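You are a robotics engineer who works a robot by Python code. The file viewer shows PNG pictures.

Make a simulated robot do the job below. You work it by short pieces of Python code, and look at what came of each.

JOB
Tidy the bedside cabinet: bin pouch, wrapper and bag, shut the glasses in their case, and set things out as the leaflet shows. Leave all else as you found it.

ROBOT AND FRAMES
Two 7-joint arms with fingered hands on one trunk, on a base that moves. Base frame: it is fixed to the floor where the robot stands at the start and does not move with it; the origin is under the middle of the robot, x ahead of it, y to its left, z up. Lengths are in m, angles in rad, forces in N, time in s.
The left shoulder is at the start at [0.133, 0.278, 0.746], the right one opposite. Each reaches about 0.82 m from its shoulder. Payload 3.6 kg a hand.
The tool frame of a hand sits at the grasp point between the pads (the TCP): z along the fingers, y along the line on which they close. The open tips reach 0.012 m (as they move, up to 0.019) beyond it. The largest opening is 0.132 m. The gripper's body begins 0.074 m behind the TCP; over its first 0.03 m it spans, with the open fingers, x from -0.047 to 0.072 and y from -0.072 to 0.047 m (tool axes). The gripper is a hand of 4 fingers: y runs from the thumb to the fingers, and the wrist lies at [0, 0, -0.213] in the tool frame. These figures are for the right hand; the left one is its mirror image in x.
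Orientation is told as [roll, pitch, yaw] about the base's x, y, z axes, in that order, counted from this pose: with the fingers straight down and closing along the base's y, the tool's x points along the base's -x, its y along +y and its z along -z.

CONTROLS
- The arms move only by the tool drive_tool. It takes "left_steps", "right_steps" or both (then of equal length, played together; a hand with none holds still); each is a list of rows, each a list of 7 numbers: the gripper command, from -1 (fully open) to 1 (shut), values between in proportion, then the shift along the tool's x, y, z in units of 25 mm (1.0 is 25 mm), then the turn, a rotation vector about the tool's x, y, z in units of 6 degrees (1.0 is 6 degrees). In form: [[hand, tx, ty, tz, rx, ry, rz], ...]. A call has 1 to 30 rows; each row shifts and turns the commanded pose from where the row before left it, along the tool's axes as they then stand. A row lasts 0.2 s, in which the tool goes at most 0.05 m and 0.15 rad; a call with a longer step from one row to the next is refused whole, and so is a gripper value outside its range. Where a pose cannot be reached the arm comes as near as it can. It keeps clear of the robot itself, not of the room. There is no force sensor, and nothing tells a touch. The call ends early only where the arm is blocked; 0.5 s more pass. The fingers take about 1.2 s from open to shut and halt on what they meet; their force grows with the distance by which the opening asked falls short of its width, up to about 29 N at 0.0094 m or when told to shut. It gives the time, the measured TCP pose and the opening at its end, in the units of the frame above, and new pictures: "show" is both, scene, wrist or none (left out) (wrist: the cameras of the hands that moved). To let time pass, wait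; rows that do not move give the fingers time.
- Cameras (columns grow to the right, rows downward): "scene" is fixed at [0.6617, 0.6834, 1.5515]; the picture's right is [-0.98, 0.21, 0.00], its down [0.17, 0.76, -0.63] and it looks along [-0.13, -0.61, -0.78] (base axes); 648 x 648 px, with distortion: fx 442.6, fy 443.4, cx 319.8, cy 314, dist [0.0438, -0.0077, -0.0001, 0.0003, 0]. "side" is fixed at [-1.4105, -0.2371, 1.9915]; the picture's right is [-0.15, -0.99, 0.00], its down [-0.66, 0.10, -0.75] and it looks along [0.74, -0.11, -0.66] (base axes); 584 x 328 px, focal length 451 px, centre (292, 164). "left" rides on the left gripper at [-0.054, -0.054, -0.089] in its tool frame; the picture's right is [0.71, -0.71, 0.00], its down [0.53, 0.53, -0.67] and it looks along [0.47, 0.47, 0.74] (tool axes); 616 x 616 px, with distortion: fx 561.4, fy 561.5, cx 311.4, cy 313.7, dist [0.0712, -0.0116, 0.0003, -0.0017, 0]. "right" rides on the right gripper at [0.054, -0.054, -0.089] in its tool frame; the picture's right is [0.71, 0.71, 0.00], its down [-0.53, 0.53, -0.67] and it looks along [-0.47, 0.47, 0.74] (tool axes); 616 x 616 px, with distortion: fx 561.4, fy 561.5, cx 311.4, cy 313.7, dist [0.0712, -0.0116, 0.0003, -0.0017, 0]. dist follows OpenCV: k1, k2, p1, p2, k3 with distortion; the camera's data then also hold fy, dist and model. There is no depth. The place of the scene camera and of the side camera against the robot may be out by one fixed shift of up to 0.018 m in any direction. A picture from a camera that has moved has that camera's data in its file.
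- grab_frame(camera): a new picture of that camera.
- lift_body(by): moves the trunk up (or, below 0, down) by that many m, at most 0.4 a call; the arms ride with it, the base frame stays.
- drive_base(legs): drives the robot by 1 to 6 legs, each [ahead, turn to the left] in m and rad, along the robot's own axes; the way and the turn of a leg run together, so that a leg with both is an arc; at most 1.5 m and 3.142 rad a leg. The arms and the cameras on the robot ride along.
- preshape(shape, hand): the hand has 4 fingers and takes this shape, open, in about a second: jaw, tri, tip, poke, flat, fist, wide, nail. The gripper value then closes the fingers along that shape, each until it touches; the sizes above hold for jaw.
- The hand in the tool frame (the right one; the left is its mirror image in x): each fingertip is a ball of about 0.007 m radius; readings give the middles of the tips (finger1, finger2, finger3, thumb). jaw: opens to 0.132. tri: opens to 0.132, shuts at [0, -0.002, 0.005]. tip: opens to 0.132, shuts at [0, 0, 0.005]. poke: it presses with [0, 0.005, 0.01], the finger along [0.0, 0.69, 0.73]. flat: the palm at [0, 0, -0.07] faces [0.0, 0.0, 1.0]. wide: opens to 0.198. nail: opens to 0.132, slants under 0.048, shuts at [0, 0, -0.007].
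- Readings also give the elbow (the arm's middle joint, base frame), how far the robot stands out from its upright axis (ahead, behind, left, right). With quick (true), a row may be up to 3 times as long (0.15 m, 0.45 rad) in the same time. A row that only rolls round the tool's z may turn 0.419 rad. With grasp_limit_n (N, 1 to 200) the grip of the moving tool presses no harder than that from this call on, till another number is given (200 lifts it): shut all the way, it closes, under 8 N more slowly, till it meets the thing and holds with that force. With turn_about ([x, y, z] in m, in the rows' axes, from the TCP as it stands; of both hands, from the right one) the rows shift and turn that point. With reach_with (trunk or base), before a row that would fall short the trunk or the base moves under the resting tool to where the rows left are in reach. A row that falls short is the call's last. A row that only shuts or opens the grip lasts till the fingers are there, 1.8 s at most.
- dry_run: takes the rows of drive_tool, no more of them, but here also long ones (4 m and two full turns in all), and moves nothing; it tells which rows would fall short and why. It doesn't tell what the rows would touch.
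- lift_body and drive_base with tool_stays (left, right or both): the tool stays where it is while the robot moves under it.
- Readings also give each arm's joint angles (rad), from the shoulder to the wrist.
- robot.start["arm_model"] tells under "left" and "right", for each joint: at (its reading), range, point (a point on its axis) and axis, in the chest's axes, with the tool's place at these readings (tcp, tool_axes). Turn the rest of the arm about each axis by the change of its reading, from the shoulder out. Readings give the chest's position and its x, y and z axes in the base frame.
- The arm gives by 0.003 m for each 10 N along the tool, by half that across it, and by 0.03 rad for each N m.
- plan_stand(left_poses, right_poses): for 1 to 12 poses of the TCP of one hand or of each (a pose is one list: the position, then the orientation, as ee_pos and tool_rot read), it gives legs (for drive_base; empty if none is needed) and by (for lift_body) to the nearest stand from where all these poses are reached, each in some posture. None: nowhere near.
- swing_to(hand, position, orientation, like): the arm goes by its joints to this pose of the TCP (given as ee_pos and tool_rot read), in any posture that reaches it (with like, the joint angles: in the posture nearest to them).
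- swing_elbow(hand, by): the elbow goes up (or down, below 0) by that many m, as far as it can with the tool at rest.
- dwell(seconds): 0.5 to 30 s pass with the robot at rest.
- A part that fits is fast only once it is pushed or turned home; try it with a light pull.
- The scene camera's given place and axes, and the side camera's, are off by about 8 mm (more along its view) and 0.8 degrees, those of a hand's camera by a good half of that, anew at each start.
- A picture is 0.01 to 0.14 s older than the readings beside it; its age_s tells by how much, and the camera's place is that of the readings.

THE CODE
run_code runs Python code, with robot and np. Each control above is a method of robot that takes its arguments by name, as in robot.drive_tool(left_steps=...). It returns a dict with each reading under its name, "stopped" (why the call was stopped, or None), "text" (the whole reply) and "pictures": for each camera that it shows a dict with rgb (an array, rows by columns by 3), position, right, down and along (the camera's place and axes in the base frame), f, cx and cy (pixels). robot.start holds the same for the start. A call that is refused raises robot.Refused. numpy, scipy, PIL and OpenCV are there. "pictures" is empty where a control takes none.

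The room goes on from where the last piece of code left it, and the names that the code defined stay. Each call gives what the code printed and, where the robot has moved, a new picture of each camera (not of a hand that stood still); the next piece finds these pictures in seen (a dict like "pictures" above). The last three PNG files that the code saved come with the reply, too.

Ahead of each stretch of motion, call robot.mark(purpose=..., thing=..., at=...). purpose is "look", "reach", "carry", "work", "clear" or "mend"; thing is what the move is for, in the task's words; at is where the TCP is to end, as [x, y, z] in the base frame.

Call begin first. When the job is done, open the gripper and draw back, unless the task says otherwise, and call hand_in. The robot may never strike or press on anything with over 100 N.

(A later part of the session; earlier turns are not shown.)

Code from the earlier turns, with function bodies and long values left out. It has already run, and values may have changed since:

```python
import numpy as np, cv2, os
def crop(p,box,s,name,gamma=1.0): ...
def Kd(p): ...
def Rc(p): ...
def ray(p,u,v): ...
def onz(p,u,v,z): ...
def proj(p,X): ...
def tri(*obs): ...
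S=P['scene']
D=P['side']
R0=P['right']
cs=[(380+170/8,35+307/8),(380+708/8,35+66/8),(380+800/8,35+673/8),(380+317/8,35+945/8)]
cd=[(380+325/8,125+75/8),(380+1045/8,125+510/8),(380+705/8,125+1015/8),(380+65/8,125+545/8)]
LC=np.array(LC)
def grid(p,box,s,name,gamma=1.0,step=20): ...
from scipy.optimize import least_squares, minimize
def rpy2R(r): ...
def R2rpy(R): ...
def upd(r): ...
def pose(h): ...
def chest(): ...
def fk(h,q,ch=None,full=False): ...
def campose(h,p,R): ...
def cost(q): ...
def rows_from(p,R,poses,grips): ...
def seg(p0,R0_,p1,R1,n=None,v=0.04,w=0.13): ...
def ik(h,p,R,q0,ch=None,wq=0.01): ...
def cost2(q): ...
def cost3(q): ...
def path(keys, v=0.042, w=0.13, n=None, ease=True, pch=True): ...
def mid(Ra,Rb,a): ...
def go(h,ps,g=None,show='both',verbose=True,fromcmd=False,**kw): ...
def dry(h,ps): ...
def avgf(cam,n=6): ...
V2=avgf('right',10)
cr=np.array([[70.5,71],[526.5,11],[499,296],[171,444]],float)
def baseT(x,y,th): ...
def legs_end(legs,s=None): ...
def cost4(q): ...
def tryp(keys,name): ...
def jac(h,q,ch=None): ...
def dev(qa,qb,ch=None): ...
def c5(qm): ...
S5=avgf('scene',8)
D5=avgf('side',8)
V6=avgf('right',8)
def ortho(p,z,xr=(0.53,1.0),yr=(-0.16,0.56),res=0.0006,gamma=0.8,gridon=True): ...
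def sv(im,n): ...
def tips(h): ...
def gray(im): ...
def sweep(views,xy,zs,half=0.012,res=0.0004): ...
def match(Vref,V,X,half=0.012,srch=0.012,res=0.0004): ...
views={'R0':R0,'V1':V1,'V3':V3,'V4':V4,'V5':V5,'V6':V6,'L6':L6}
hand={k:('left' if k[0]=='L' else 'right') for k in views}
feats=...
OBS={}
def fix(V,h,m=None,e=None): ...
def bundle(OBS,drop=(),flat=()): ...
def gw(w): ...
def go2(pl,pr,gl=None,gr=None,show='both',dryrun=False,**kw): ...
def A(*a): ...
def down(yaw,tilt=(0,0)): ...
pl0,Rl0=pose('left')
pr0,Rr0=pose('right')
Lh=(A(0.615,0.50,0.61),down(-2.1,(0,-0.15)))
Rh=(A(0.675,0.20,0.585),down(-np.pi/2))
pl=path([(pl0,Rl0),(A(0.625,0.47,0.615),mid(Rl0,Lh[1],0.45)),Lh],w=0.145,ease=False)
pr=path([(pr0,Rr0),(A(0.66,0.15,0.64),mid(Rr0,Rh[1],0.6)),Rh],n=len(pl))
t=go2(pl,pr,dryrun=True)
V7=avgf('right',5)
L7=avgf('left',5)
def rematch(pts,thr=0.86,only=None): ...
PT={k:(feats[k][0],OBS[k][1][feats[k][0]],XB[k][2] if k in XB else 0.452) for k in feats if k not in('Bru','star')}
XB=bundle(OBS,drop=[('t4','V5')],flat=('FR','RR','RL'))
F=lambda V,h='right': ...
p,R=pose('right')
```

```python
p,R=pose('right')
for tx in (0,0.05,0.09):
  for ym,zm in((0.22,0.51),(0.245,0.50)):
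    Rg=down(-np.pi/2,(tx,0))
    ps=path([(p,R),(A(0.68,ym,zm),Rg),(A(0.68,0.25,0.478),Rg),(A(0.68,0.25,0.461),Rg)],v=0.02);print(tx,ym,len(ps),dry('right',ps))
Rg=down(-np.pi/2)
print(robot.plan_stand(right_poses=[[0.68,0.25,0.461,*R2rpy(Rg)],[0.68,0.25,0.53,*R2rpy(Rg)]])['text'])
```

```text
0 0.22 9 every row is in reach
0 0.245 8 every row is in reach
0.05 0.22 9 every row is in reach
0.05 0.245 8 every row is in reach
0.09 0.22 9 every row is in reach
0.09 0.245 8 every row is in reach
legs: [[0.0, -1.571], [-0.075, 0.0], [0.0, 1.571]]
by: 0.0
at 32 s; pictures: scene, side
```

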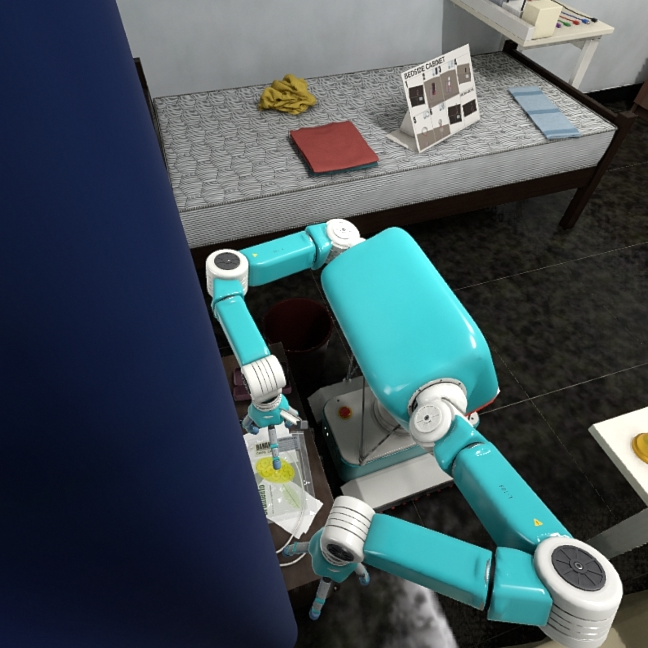

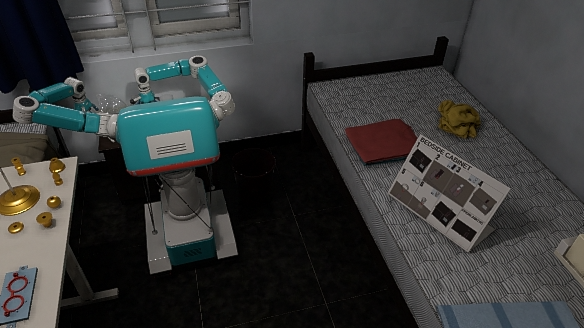

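```python
Rg=down(-np.pi/2,(-0.015,0))
ps=path([(p,R),(A(0.68,0.228,0.51),Rg),(A(0.68,0.25,0.477),Rg)],v=0.028);t=dry('right',ps);print(t)
robot.mark(purpose='reach',thing='pouch',at=[0.68,0.25,0.461])
if 'short' not in t:
    r=go('right',ps,g=gw(0.056));print(r['right_fingertips']);V8=avgf('right',3)
    print(tips('right'))
    sv(ortho(F(V8),0.455,(0.62,0.80),(0.12,0.30),0.0002,0.9),'a.png')
```

```text
right hand would fall short: row 6 (row 6: the arm would meet the robot's body; short by 0.011 m and 0.0 rad; no clear posture reaches the last pose from here; it does with the tool turned by [0.192, 0.192, 0.0] rad about the base axes; with reach_with the robot looks for a place from which the rows are in reach)
at 32 s; pictures: scene, side
```

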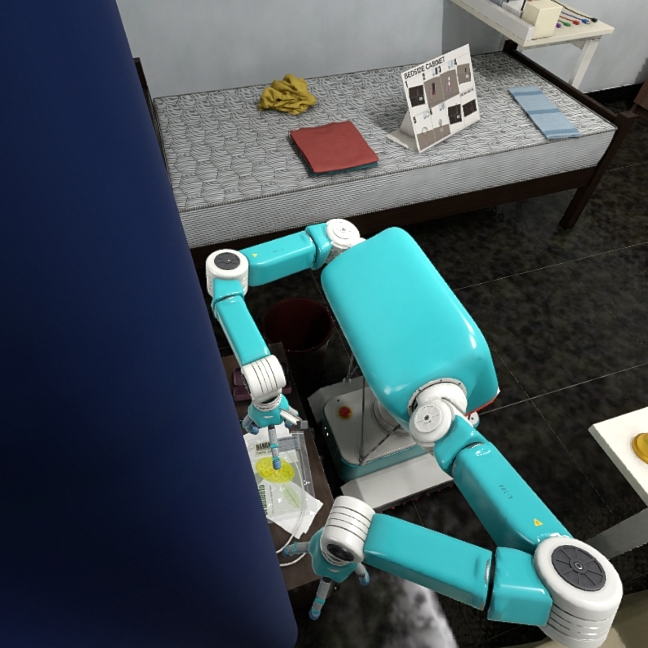

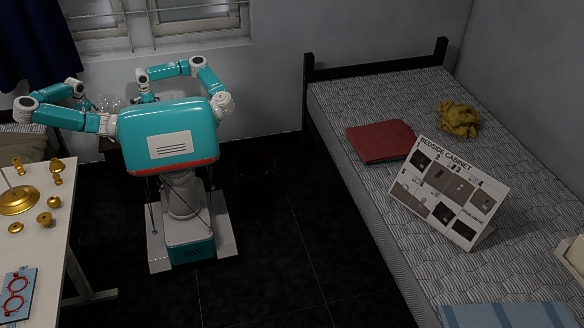

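```python
for tx,ty,x,y in [(0.0,0,0.683,0.249),(0.02,0,0.683,0.249),(0.04,0,0.683,0.249),(0.02,0,0.683,0.257),(0.04,0,0.683,0.257)]:
    Rg=down(-np.pi/2,(tx,ty))
    a=path([(p,R),(A(x,0.228,0.51),Rg),(A(x,y,0.477),Rg)],v=0.028)
    b=a+seg(*a[-1],A(x,y,0.459),Rg,n=3);c=b+seg(*b[-1],A(x,y,0.50),Rg,n=3);d_=b+seg(*b[-1],A(x,y-0.01,0.55),down(-np.pi/2,(0.15,0.05)),n=6)
    print(tx,ty,x,y,[dry('right',k)[:60] for k in(a,b,c,d_)])
```

```text
0.0 0 0.683 0.249 ['every row is in reach', 'every row is in reach', 'every row is in reach', 'every row is in reach']
0.02 0 0.683 0.249 ['every row is in reach', 'every row is in reach', 'every row is in reach', 'every row is in reach']
0.04 0 0.683 0.249 ['every row is in reach', 'every row is in reach', 'every row is in reach', 'every row is in reach']
0.02 0 0.683 0.257 ['right hand would fall short: row 6 (row 6: the arm would mee', 'right hand would fall short: row 6 (row 6: the arm would mee', 'right hand would fall short: row 6 (row 6: the arm would mee', 'right hand would fall short: row 6 (row 6: the arm would mee']
0.04 0 0.683 0.257 ['every row is in reach', 'every row is in reach', 'every row is in reach', 'every row is in reach']
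at 32 s; pictures: scene, side
```

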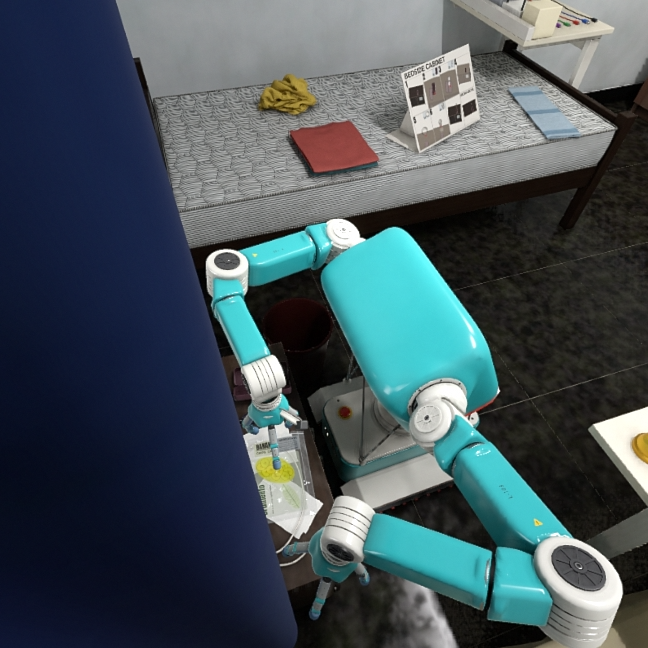

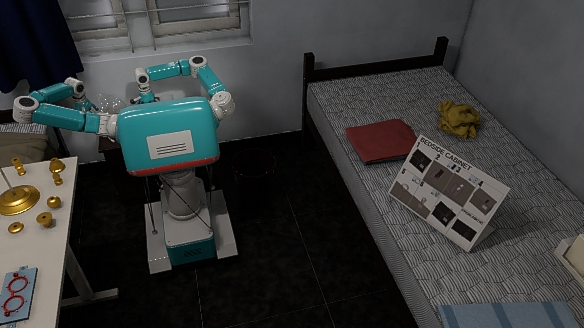

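```python
Rg=down(-np.pi/2,(0.02,0))
ps=path([(p,R),(A(0.683,0.228,0.51),Rg),(A(0.682,0.249,0.477),Rg)],v=0.028)
robot.mark(purpose='reach',thing='pouch',at=[0.682,0.249,0.461])
r=go('right',ps,g=gw(0.056),show='wrist');print(r['right_fingertips']);V8=avgf('right',3)
print(tips('right'))
sv(ortho(F(V8),0.455,(0.62,0.80),(0.12,0.30),0.0002,0.9),'a.png')
```

```text
right t 35.2 stopped None pos [0.6833 0.249  0.4788] err [0.0013 0.     0.0018] rot err [-0.002 -0.     0.001] w 0.0553 q [1.967, 0.112, -1.36, 1.309, 1.464, -1.482, 1.745]
[[0.0927, 0.0003, -0.0062], [-0.0007, 0.0334, 0.0045], [-0.0958, -0.0001, -0.0094], [0.0, -0.0341, 0.0053]]
[[0.6835 0.3416 0.4867]
 [0.7167 0.2484 0.4743]
 [0.6833 0.153  0.4865]
 [0.6492 0.2491 0.4735]]
at 35 s; pictures: scene, right, side, a.png
```

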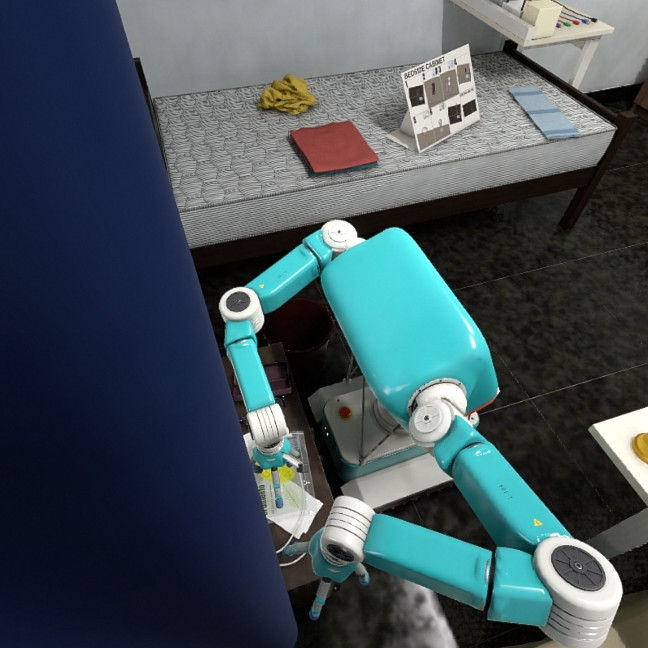

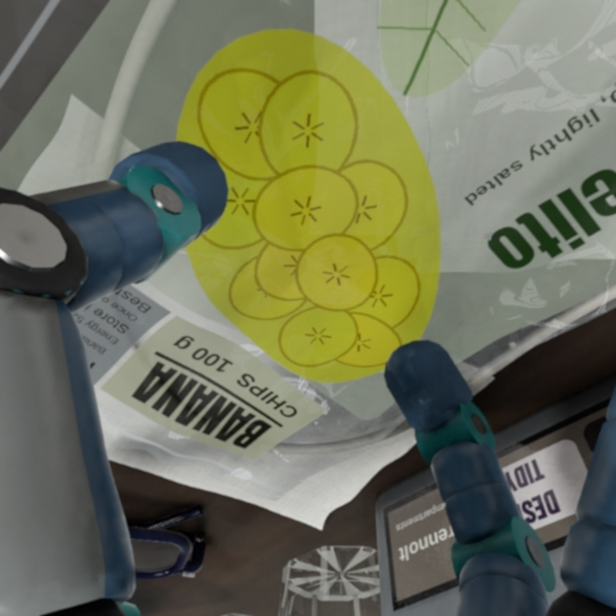

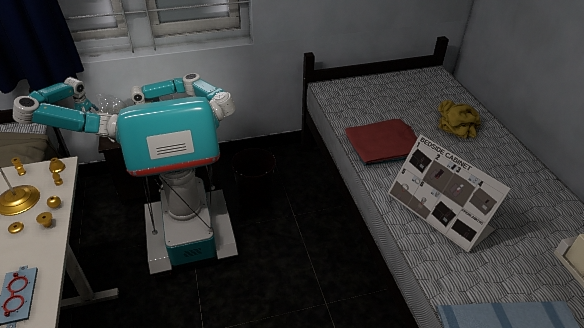

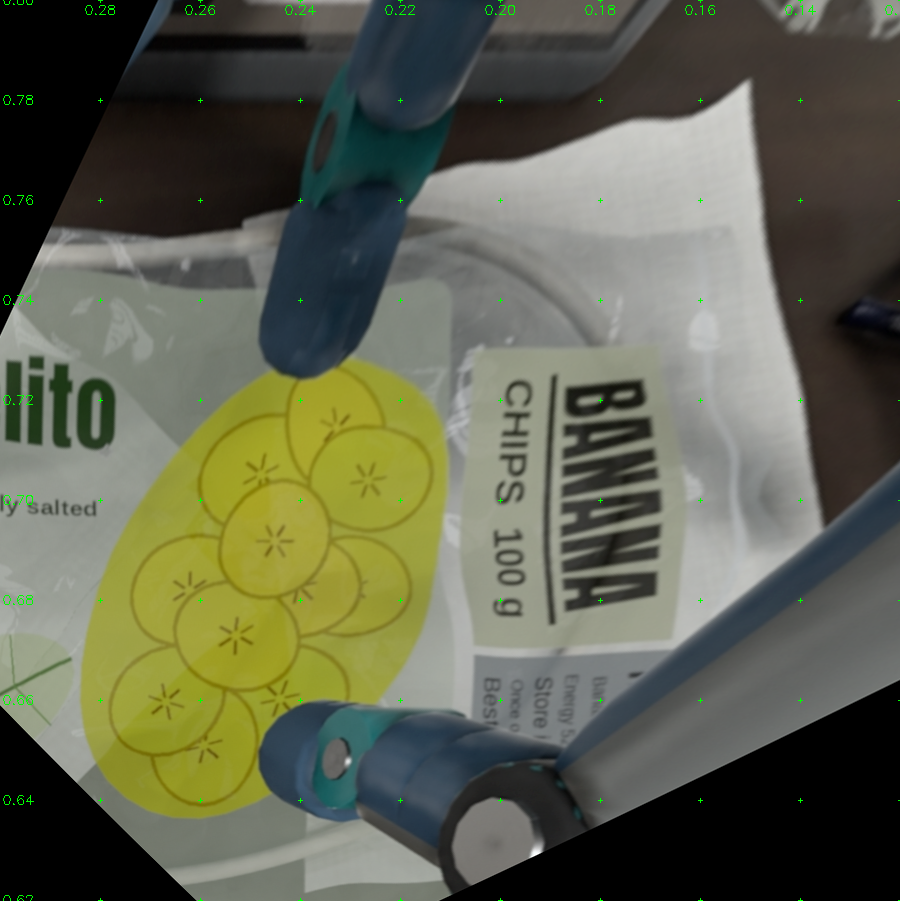

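```python
p,R=pose('right')
ps=[(A(0.682,0.2495,z),Rg) for z in (0.470,0.464,0.461)]
r=go('right',ps,show='wrist');print(r['right_fingertips']);print(tips('right'));V9=r['pictures']['right']
```

```text
right t 36.3 stopped None pos [0.682  0.2488 0.4637] err [ 0.     -0.0007  0.0027] rot err [-0.  0. -0.] w 0.056 q [1.939, 0.098, -1.377, 1.297, 1.44, -1.461, 1.744]
[[0.0927, 0.0003, -0.0062], [-0.0007, 0.0334, 0.0045], [-0.0958, -0.0001, -0.0094], [0.0, -0.0341, 0.0053]]
[[0.6823 0.3414 0.4718]
 [0.7154 0.2482 0.4592]
 [0.6819 0.1528 0.4712]
 [0.6479 0.2489 0.4584]]
at 36 s; pictures: scene, right, side
```

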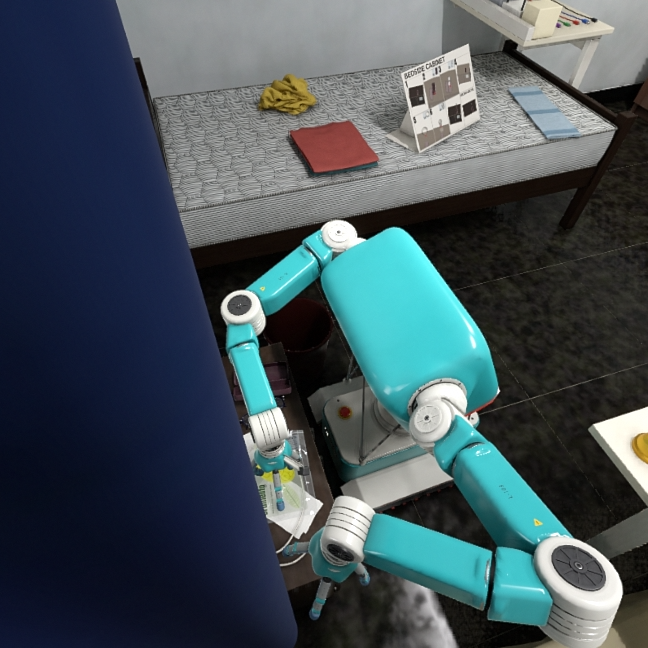

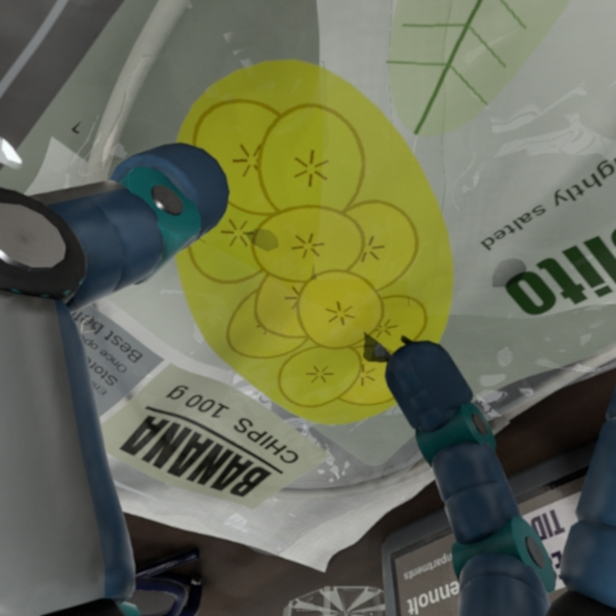

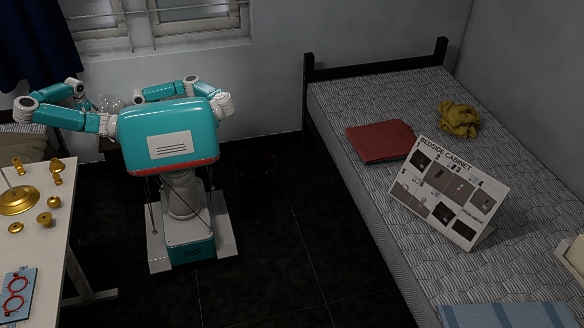

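```python
p,R=pose('right')
ps=[(p+A(0,0,-0.002),R)]*6
r=go('right',ps,g=[gw(0.048),gw(0.036),gw(0.024),gw(0.012),1,1],show='wrist');print(r['right_fingertips']);print(tips('right'));V10=r['pictures']['right']
```

```text
right t 41.0 stopped None pos [0.6799 0.2506 0.4623] err [-0.0021  0.0018  0.0006] rot err [0.003 0.003 0.001] w 0.0083 q [1.937, 0.098, -1.375, 1.295, 1.44, -1.459, 1.74]
[[0.0768, -0.0002, 0.0027], [0.0005, 0.0029, -0.0006], [-0.08, 0.0005, 0.0016], [-0.0004, -0.01, 0.0033]]
[[0.6796 0.3274 0.4614]
 [0.6828 0.2511 0.4629]
 [0.6805 0.1707 0.4589]
 [0.6699 0.2503 0.459 ]]
at 41 s; pictures: scene, right, side
```

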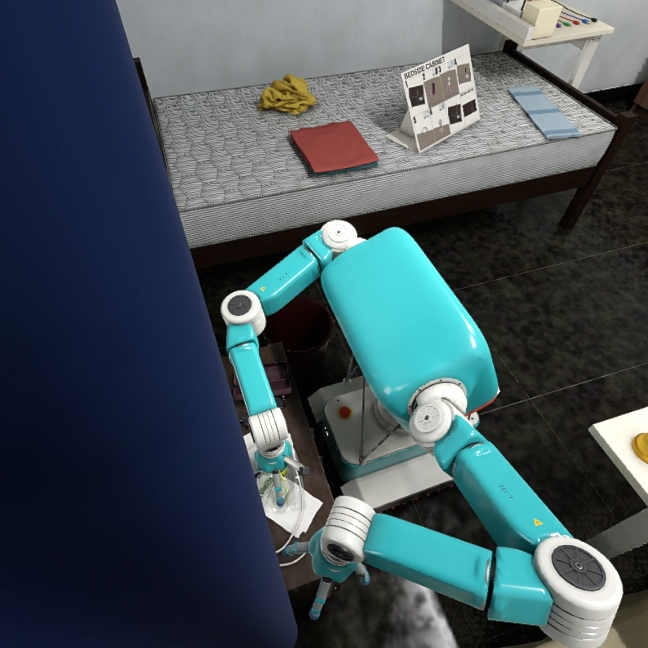

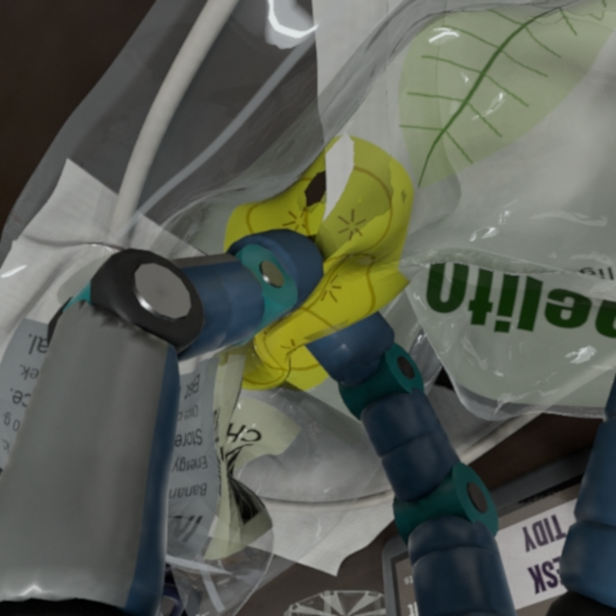

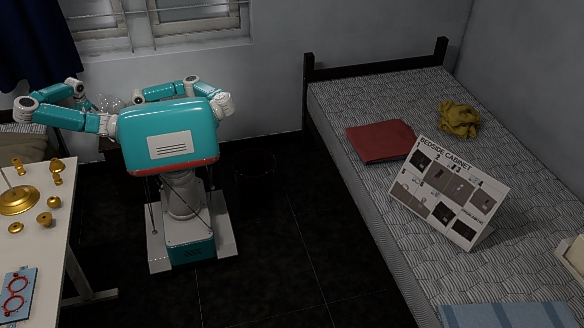

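```python
p,R=pose('right')
R1=down(-np.pi/2,(0.10,0.03))
ps=[(p+A(0.001,0,0.007),R),(p+A(0.001,0,0.018),mid(R,R1,.2)),(p+A(0.001,-0.002,0.034),mid(R,R1,.6)),(p+A(0.001,-0.004,0.052),R1)]
print(dry('right',ps))
robot.mark(purpose='carry',thing='pouch',at=[0.53,-0.32,0.45])
r=go('right',ps,g=1,show='both');print(r['right_fingertips']);V11=r['pictures']['right']
crop(r['pictures']['scene'],(220,380,360,600),5,'a.png',0.9)
```

```text
every row is in reach
right t 42.8 stopped None pos [0.6825 0.2462 0.5075] err [ 0.0016 -0.0004 -0.0068] rot err [-0.002 -0.002  0.002] w 0.0095 q [1.974, 0.188, -1.3, 1.408, 1.489, -1.464, 1.765]
[[0.0747, 0.0008, 0.0042], [0.0005, 0.0029, -0.0006], [-0.0749, -0.0008, 0.0035], [-0.0004, -0.01, 0.0033]]
at 43 s; pictures: scene, right, side, a.png
```

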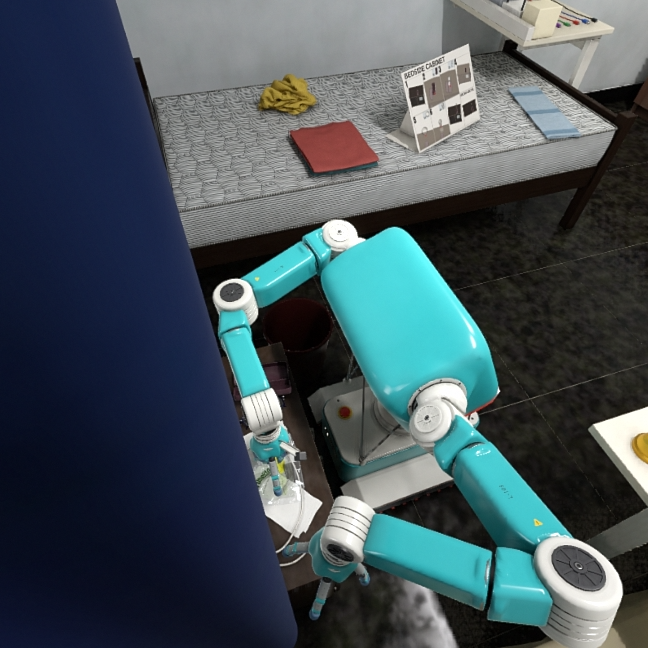

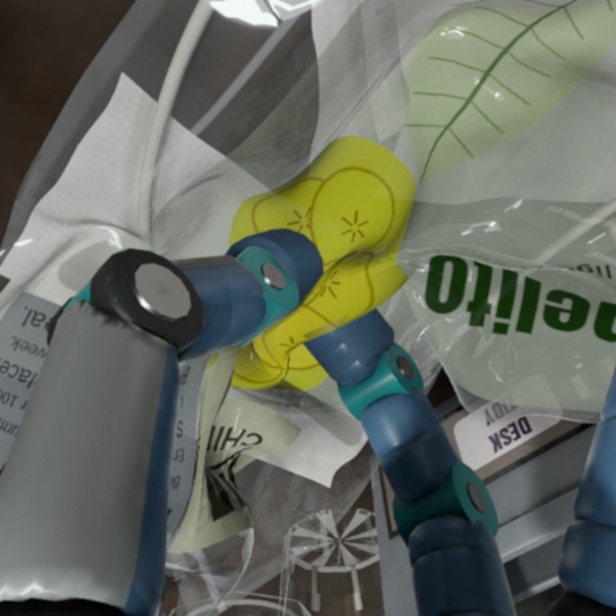

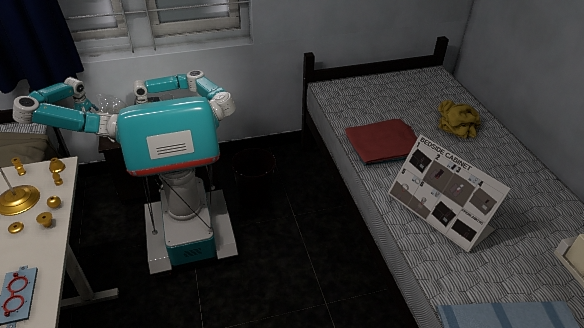

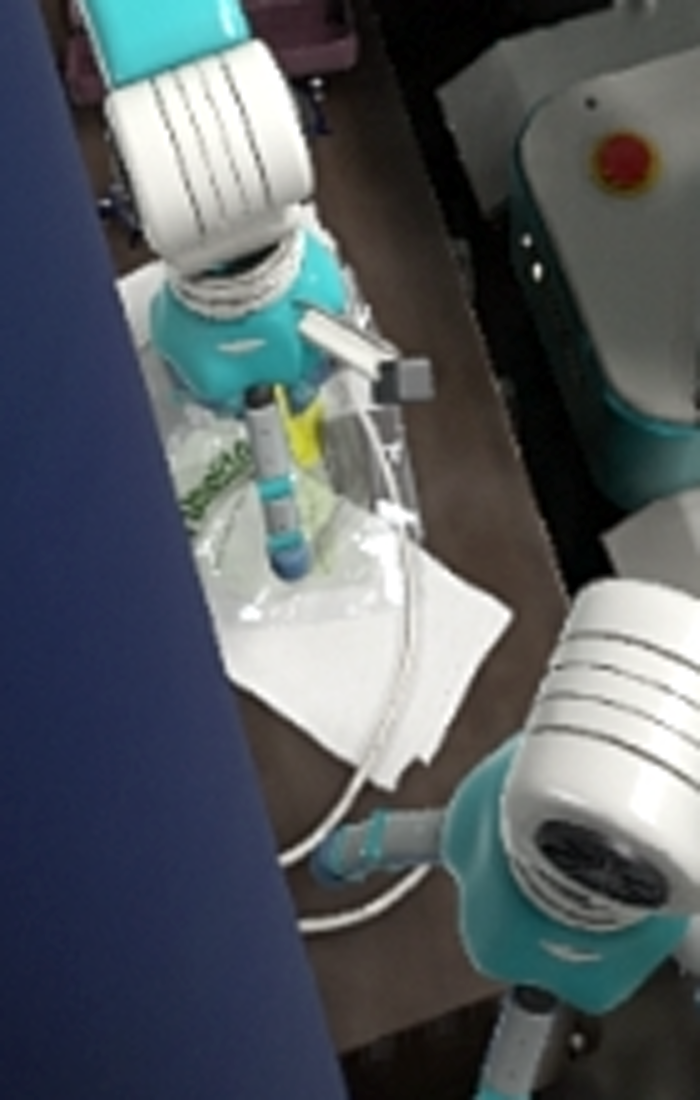

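```python
grid(S5,(250,285,350,385),10,'a.png',0.5,10)
grid(D5,(222,135,292,205),12,'b.png',0.45,10)
grid(R0,(0,0,100,110),6,'c.png',0.6,10)
```

```text
at 43 s; pictures: a.png, b.png, c.png
```

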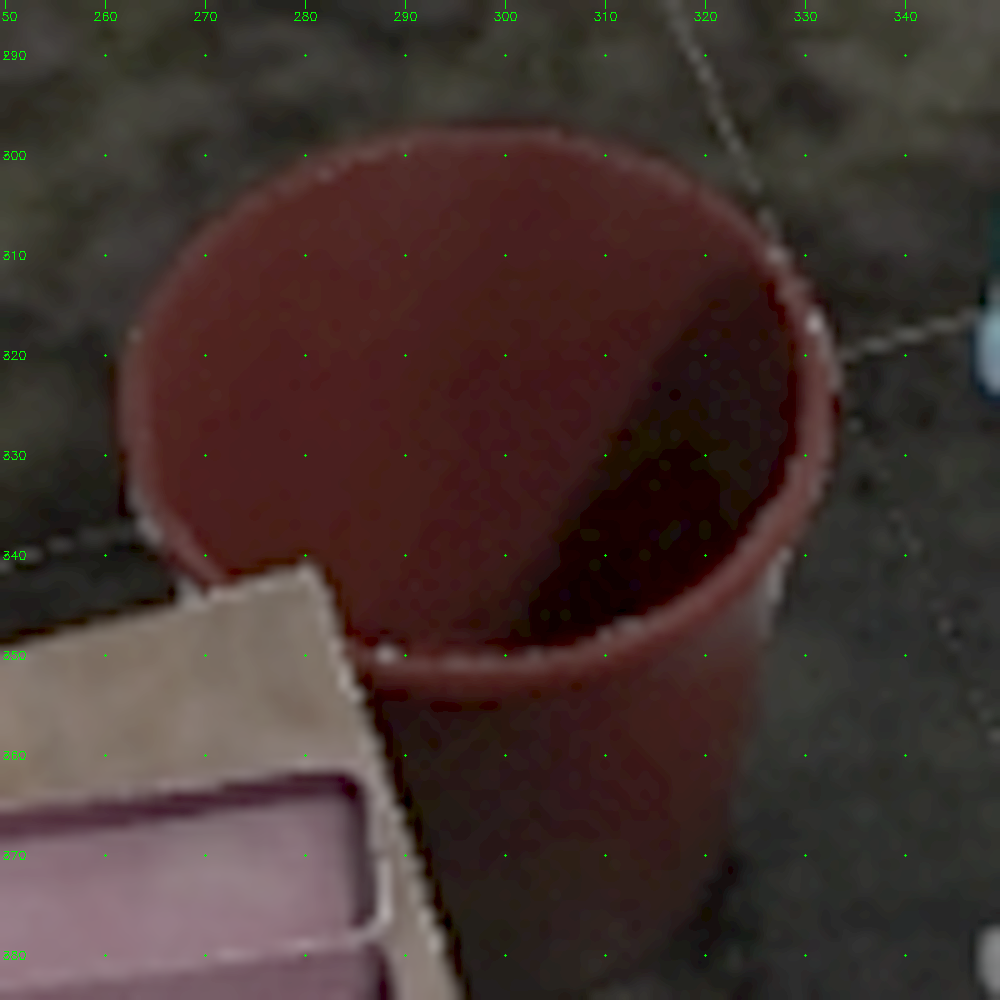

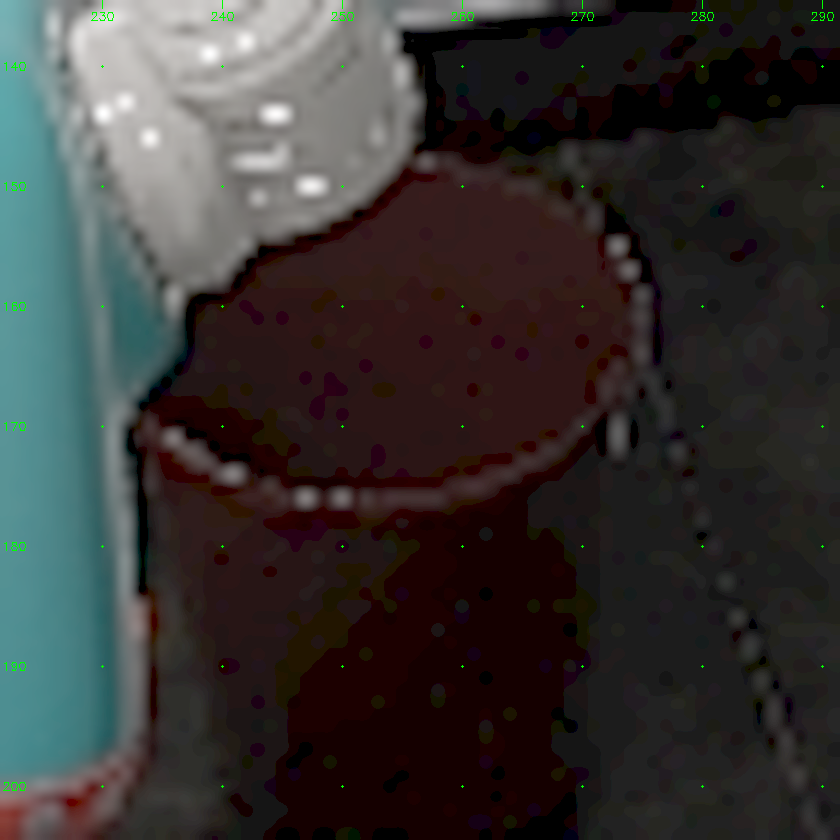

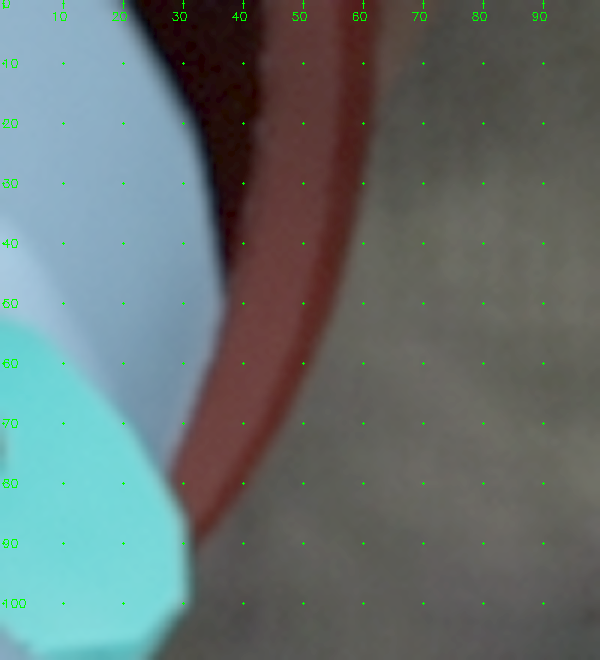

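```python
sp=[((0.6117,-0.1318,0.45),(280.5,340.5)),((0.541,0.483,0.45),(354,564)),((0.6426,0.1231,0.4525),(283.5,419.5)),((0.5857,0.3475,0.451),(322.5,503.5)),((0.6525,0.4071,0.4524),(298.5,538.5)),((0.598,0.1635,0.4515),(303,430.5))]
dp=[((0.9379,-0.0963,0.45),(90+1060/9-.5,80+190/9-.5)),((0.785,0.1497,0.4536),(90+672/9-.5,80+343/9-.5)),((0.822,0.126,0.455),(90+720/9-.5,80+312/9-.5))]
rs=[(263,325),(270,309),(282,302),(298,298.3),(315,302),(327,310.5),(331.5,325),(324,340.5),(312,348),(297,350.8),(266,338)]
rd=[(236,171),(241,174),(250,176),(262,175),(271,169),(275,161),(271,152.5),(263,149),(257,148)]
rr=[(50,5),(49,25),(45.5,45),(39,65),(33,79)]
cs_=[(c[0]-.5,c[1]-.5) for c in cs] if False else [(380+170/8-.5,35+307/8-.5),(380+708/8-.5,35+66/8-.5),(380+800/8-.5,35+673/8-.5),(380+317/8-.5,35+945/8-.5)]
cd_=[(c[0]-.5,c[1]-.5) for c in cd]
def f(x):
    Sx=fix(S,'right',x[:6]);Dx=fix(D,'right',x[6:12]);c=x[12:15];Rr=x[15];Lq=x[16:].reshape(4,3)
    r=[x[:12]/np.tile([.012]*3+[.01]*3,2)]
    r.append((proj(Sx,[a for a,b in sp])-np.array([b for a,b in sp])).ravel()/0.5)
    r.append((proj(Dx,[a for a,b in dp])-np.array([b for a,b in dp])).ravel()/0.5)
    r.append((proj(Sx,Lq)-cs_).ravel()/0.5);r.append((proj(Dx,Lq)-cd_).ravel()/0.5);r.append((proj(F(V2),Lq)-cr).ravel()/1.5)
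    for C,pts,s in((Sx,rs,.003),(Dx,rd,.004),(F(R0),rr,.002)):
        r.append([(np.linalg.norm(onz(C,u,v,c[2])[:2]-c[:2])-Rr)/s for u,v in pts])
    return np.concatenate(r)
s=least_squares(f,np.r_[np.zeros(12),0.53,-0.32,0.27,0.12,LC.ravel()],x_scale=0.01);print(s.cost,s.x[:16])
MS,MD=s.x[:6],s.x[6:12];BIN=s.x[12:15];BINR=s.x[15]
FS=lambda V:fix(V,'right',MS);FD=lambda V:fix(V,'right',MD)
p,R=pose('right')
for yaw,tilt in((-1.9,(0,0)),(-2.2,(0,0.1)),(-1.6,(0,0.1))):
    Rb=down(yaw,tilt)
    ps=path([(p,R),(A(0.66,0.19,0.585),down(-1.6,(0.1,0.05))),(A(0.61,-0.05,0.60),down(-1.7,(0,0.15))),(A(BIN[0]+0.015,-0.28,0.52),Rb),(A(BIN[0],BIN[1],0.42),Rb),(A(BIN[0],BIN[1],BIN[2]+0.01),Rb)]);print(len(ps),dry('right',ps))
```

```text
27.300995509700744 [-0.006   0.002   0.0261  0.0178 -0.0013 -0.0124 -0.0011 -0.0055  0.0033
 -0.0073  0.0092 -0.003   0.5338 -0.3282  0.2794  0.1229]
22 right hand would fall short: row 10, 11, 12, 13, 14, 15, 16, 17, 18, 19, 20, 21, 22 (row 10: joint 4, 6 at its end (1 is at the shoulder); short by 0.009 m and 0.017 rad; another posture of the arm reaches the last pose; with reach_with the robot looks for a place from which the rows are in reach)
22 right hand would fall short: row 10, 11, 12, 13, 14, 15, 16, 17, 18, 19, 20, 21, 22 (row 10: joint 4, 6 at its end (1 is at the shoulder); short by 0.006 m and 0.017 rad; another posture of the arm reaches the last pose; with reach_with the robot looks for a place from which the rows are in reach)
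22 right hand would fall short: row 10, 11, 12, 13, 14, 15, 16, 17, 18, 19, 20, 21, 22 (row 10: joint 4, 6 at its end (1 is at the shoulder); short by 0.006 m and 0.0 rad; another posture of the arm reaches the last pose; with reach_with the robot looks for a place from which the rows are in reach)
at 43 s; pictures: scene, side
```

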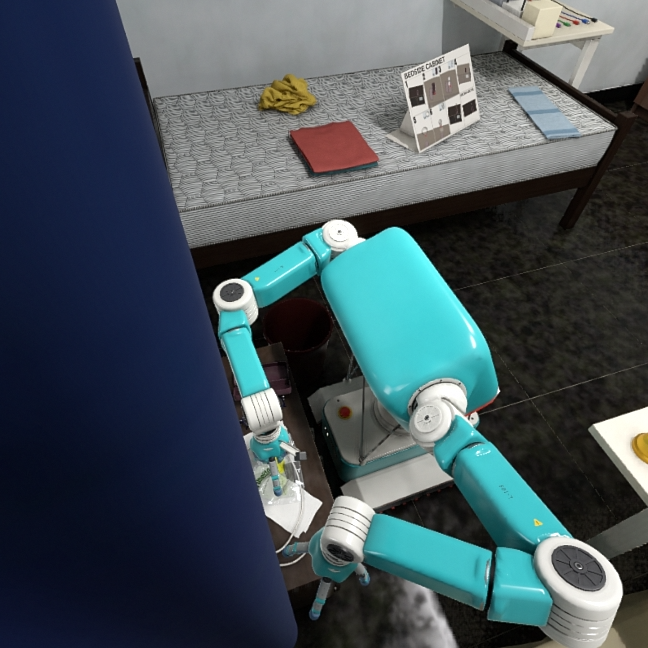

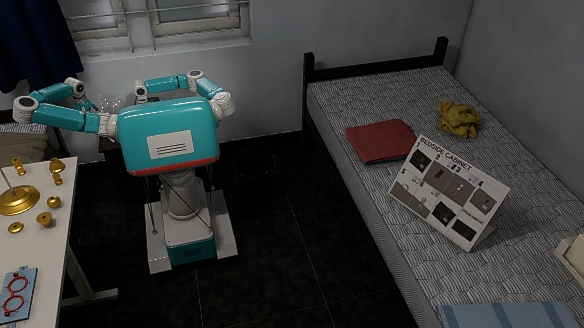

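```python
p,R=pose('right');best=None
for yaw in (-1.8,-1.6,-2.1):
    ks=[(p,R),(A(0.675,0.19,0.585),down(-1.6,(0.1,0.05))),(A(0.665,-0.05,0.61),down(-1.65,(0,0.2))),(A(0.625,-0.27,0.55),down(yaw,(0.1,0.45))),(A(0.555,-0.328,0.43),down(yaw,(0.15,0.45))),(A(BIN[0],BIN[1],0.345),down(yaw,(0.12,0.3)))]
    ps=path(ks);t=dry('right',ps+[(A(BIN[0],BIN[1],0.31),down(yaw,(0.1,0.2))),(A(BIN[0],BIN[1],0.27),down(yaw,(0.05,0.15)))]);print(yaw,len(ps),t)
    if 'short' not in t and best is None: best=ps
```

```text
-1.8 21 every row is in reach
-1.6 21 every row is in reach
-2.1 21 every row is in reach
at 43 s; pictures: scene, side
```

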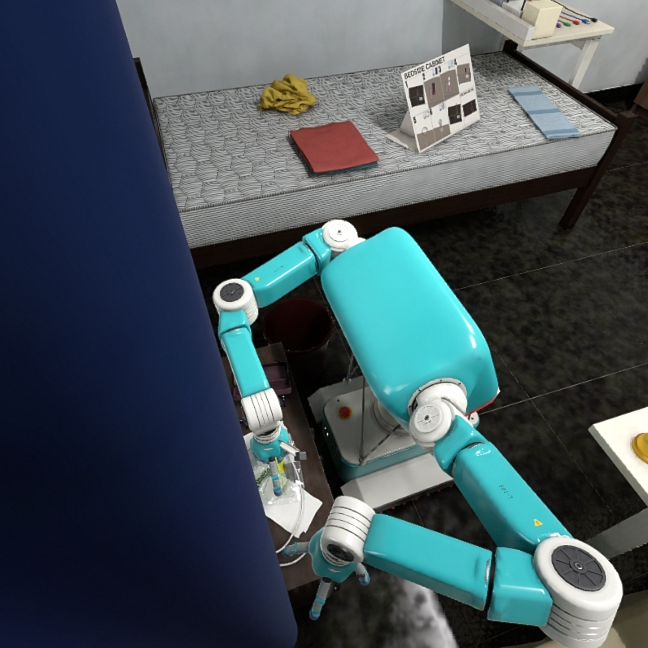

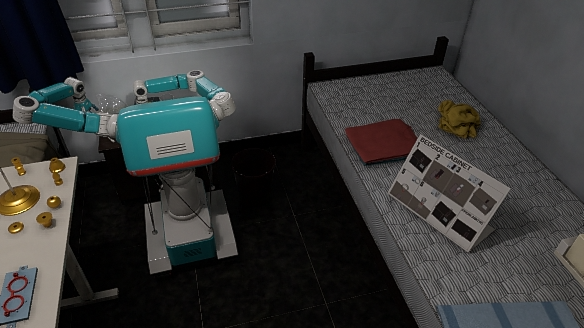

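```python
robot.mark(purpose='carry',thing='pouch',at=[float(BIN[0]),float(BIN[1]),0.28])
r=go('right',best,g=1);print(r['right_fingertips'],r['right_elbow'])
crop(r['pictures']['scene'],(200,250,380,600),3,'a.png',0.7)
crop(r['pictures']['side'],(190,90,320,220),7,'b.png',0.55)
```

```text
right t 48.2 stopped None pos [ 0.5296 -0.3276  0.3469] err [-0.0042  0.0006  0.0019] rot err [-0.     0.007 -0.003] w 0.0093 q [0.784, 1.841, -1.381, 2.323, 1.365, -0.721, 1.082]
[[0.0747, 0.0008, 0.0042], [0.0007, 0.0018, -0.0002], [-0.0749, -0.0008, 0.0035], [-0.0004, -0.01, 0.0033]] [0.5227, -0.5018, 0.7871]
Traceback (most recent call last):
  File "code44", line 5, in <module>
    crop(r['pictures']['side'],(190,90,320,220),7,'b.png',0.55)
         ~~~~~~~~~~~~~^^^^^^^^
KeyError: 'side'
at 48 s; pictures: scene, right, side, a.png
```

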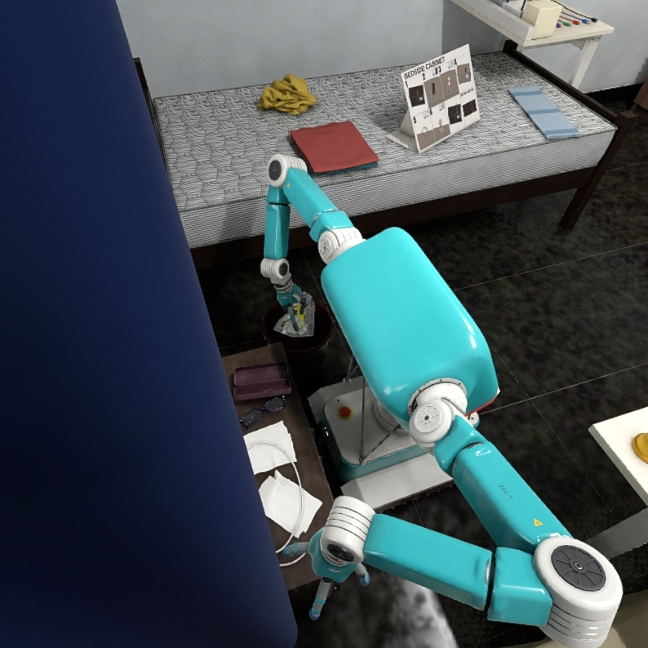

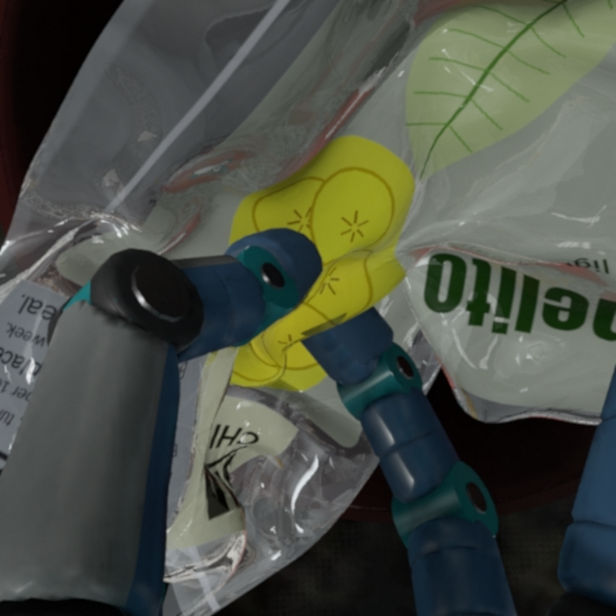

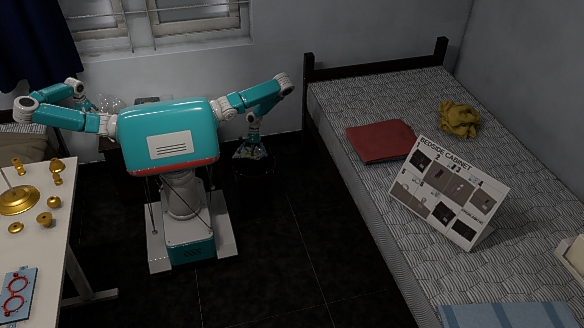

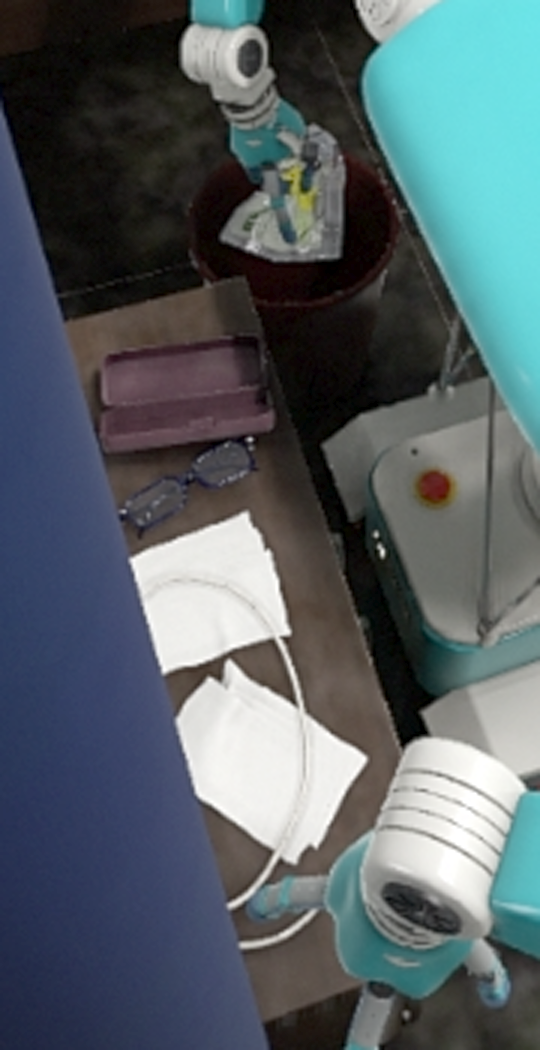

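```python
p,R=pose('right')
Rb=down(-1.8,(0.05,0.15))
ps=path([(p,R),(A(BIN[0]+0.003,BIN[1],0.255),Rb)],v=0.03);ps+= [ps[-1]]*2
print(dry('right',ps))
r=go('right',ps,g=[1]*(len(ps)-2)+[gw(0.05)]*2);print(r['right_fingertips'],r['right_elbow'])
```

```text
every row is in reach
right t 50.7 stopped None pos [ 0.5406 -0.3299  0.2551] err [ 0.0038 -0.0017  0.0001] rot err [-0.001 -0.004 -0.003] w 0.0519 q [0.71, 1.59, -1.449, 2.166, 0.82, -0.67, 1.478]
[[0.0929, 0.0, -0.0065], [0.0008, 0.0317, 0.0053], [-0.0962, 0.0002, -0.0098], [0.0, -0.0315, 0.0053]] [0.5335, -0.4984, 0.7044]
at 51 s; pictures: scene, right, side
```

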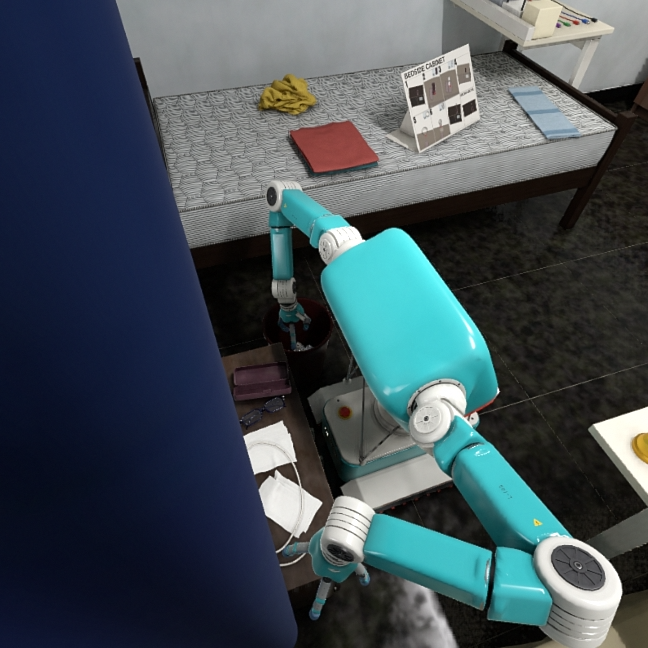

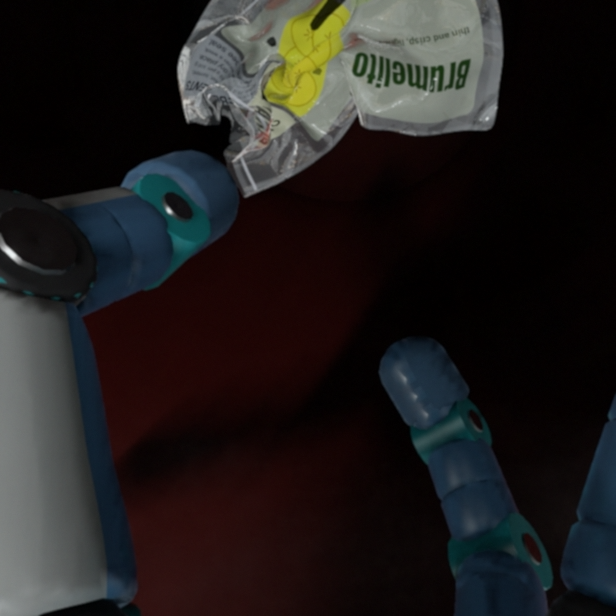

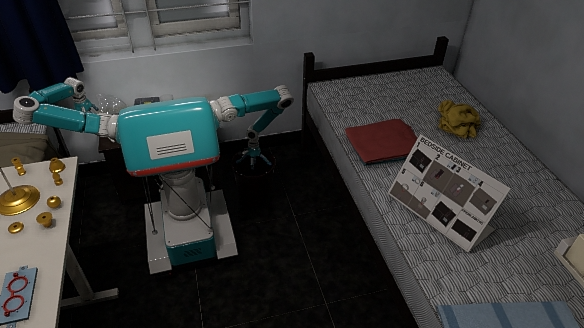

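```python
L8=avgf('left',6);D8=avgf('side',8);S8=avgf('scene',4)
grid(L8,(0,180,280,580),3.4,'a.png',0.9)
grid(D8,(60,60,180,130),11,'b.png',0.6,10)
grid(V7,(200,300,500,616),4,'c.png',0.8)
```

```text
at 51 s; pictures: a.png, b.png, c.png
```

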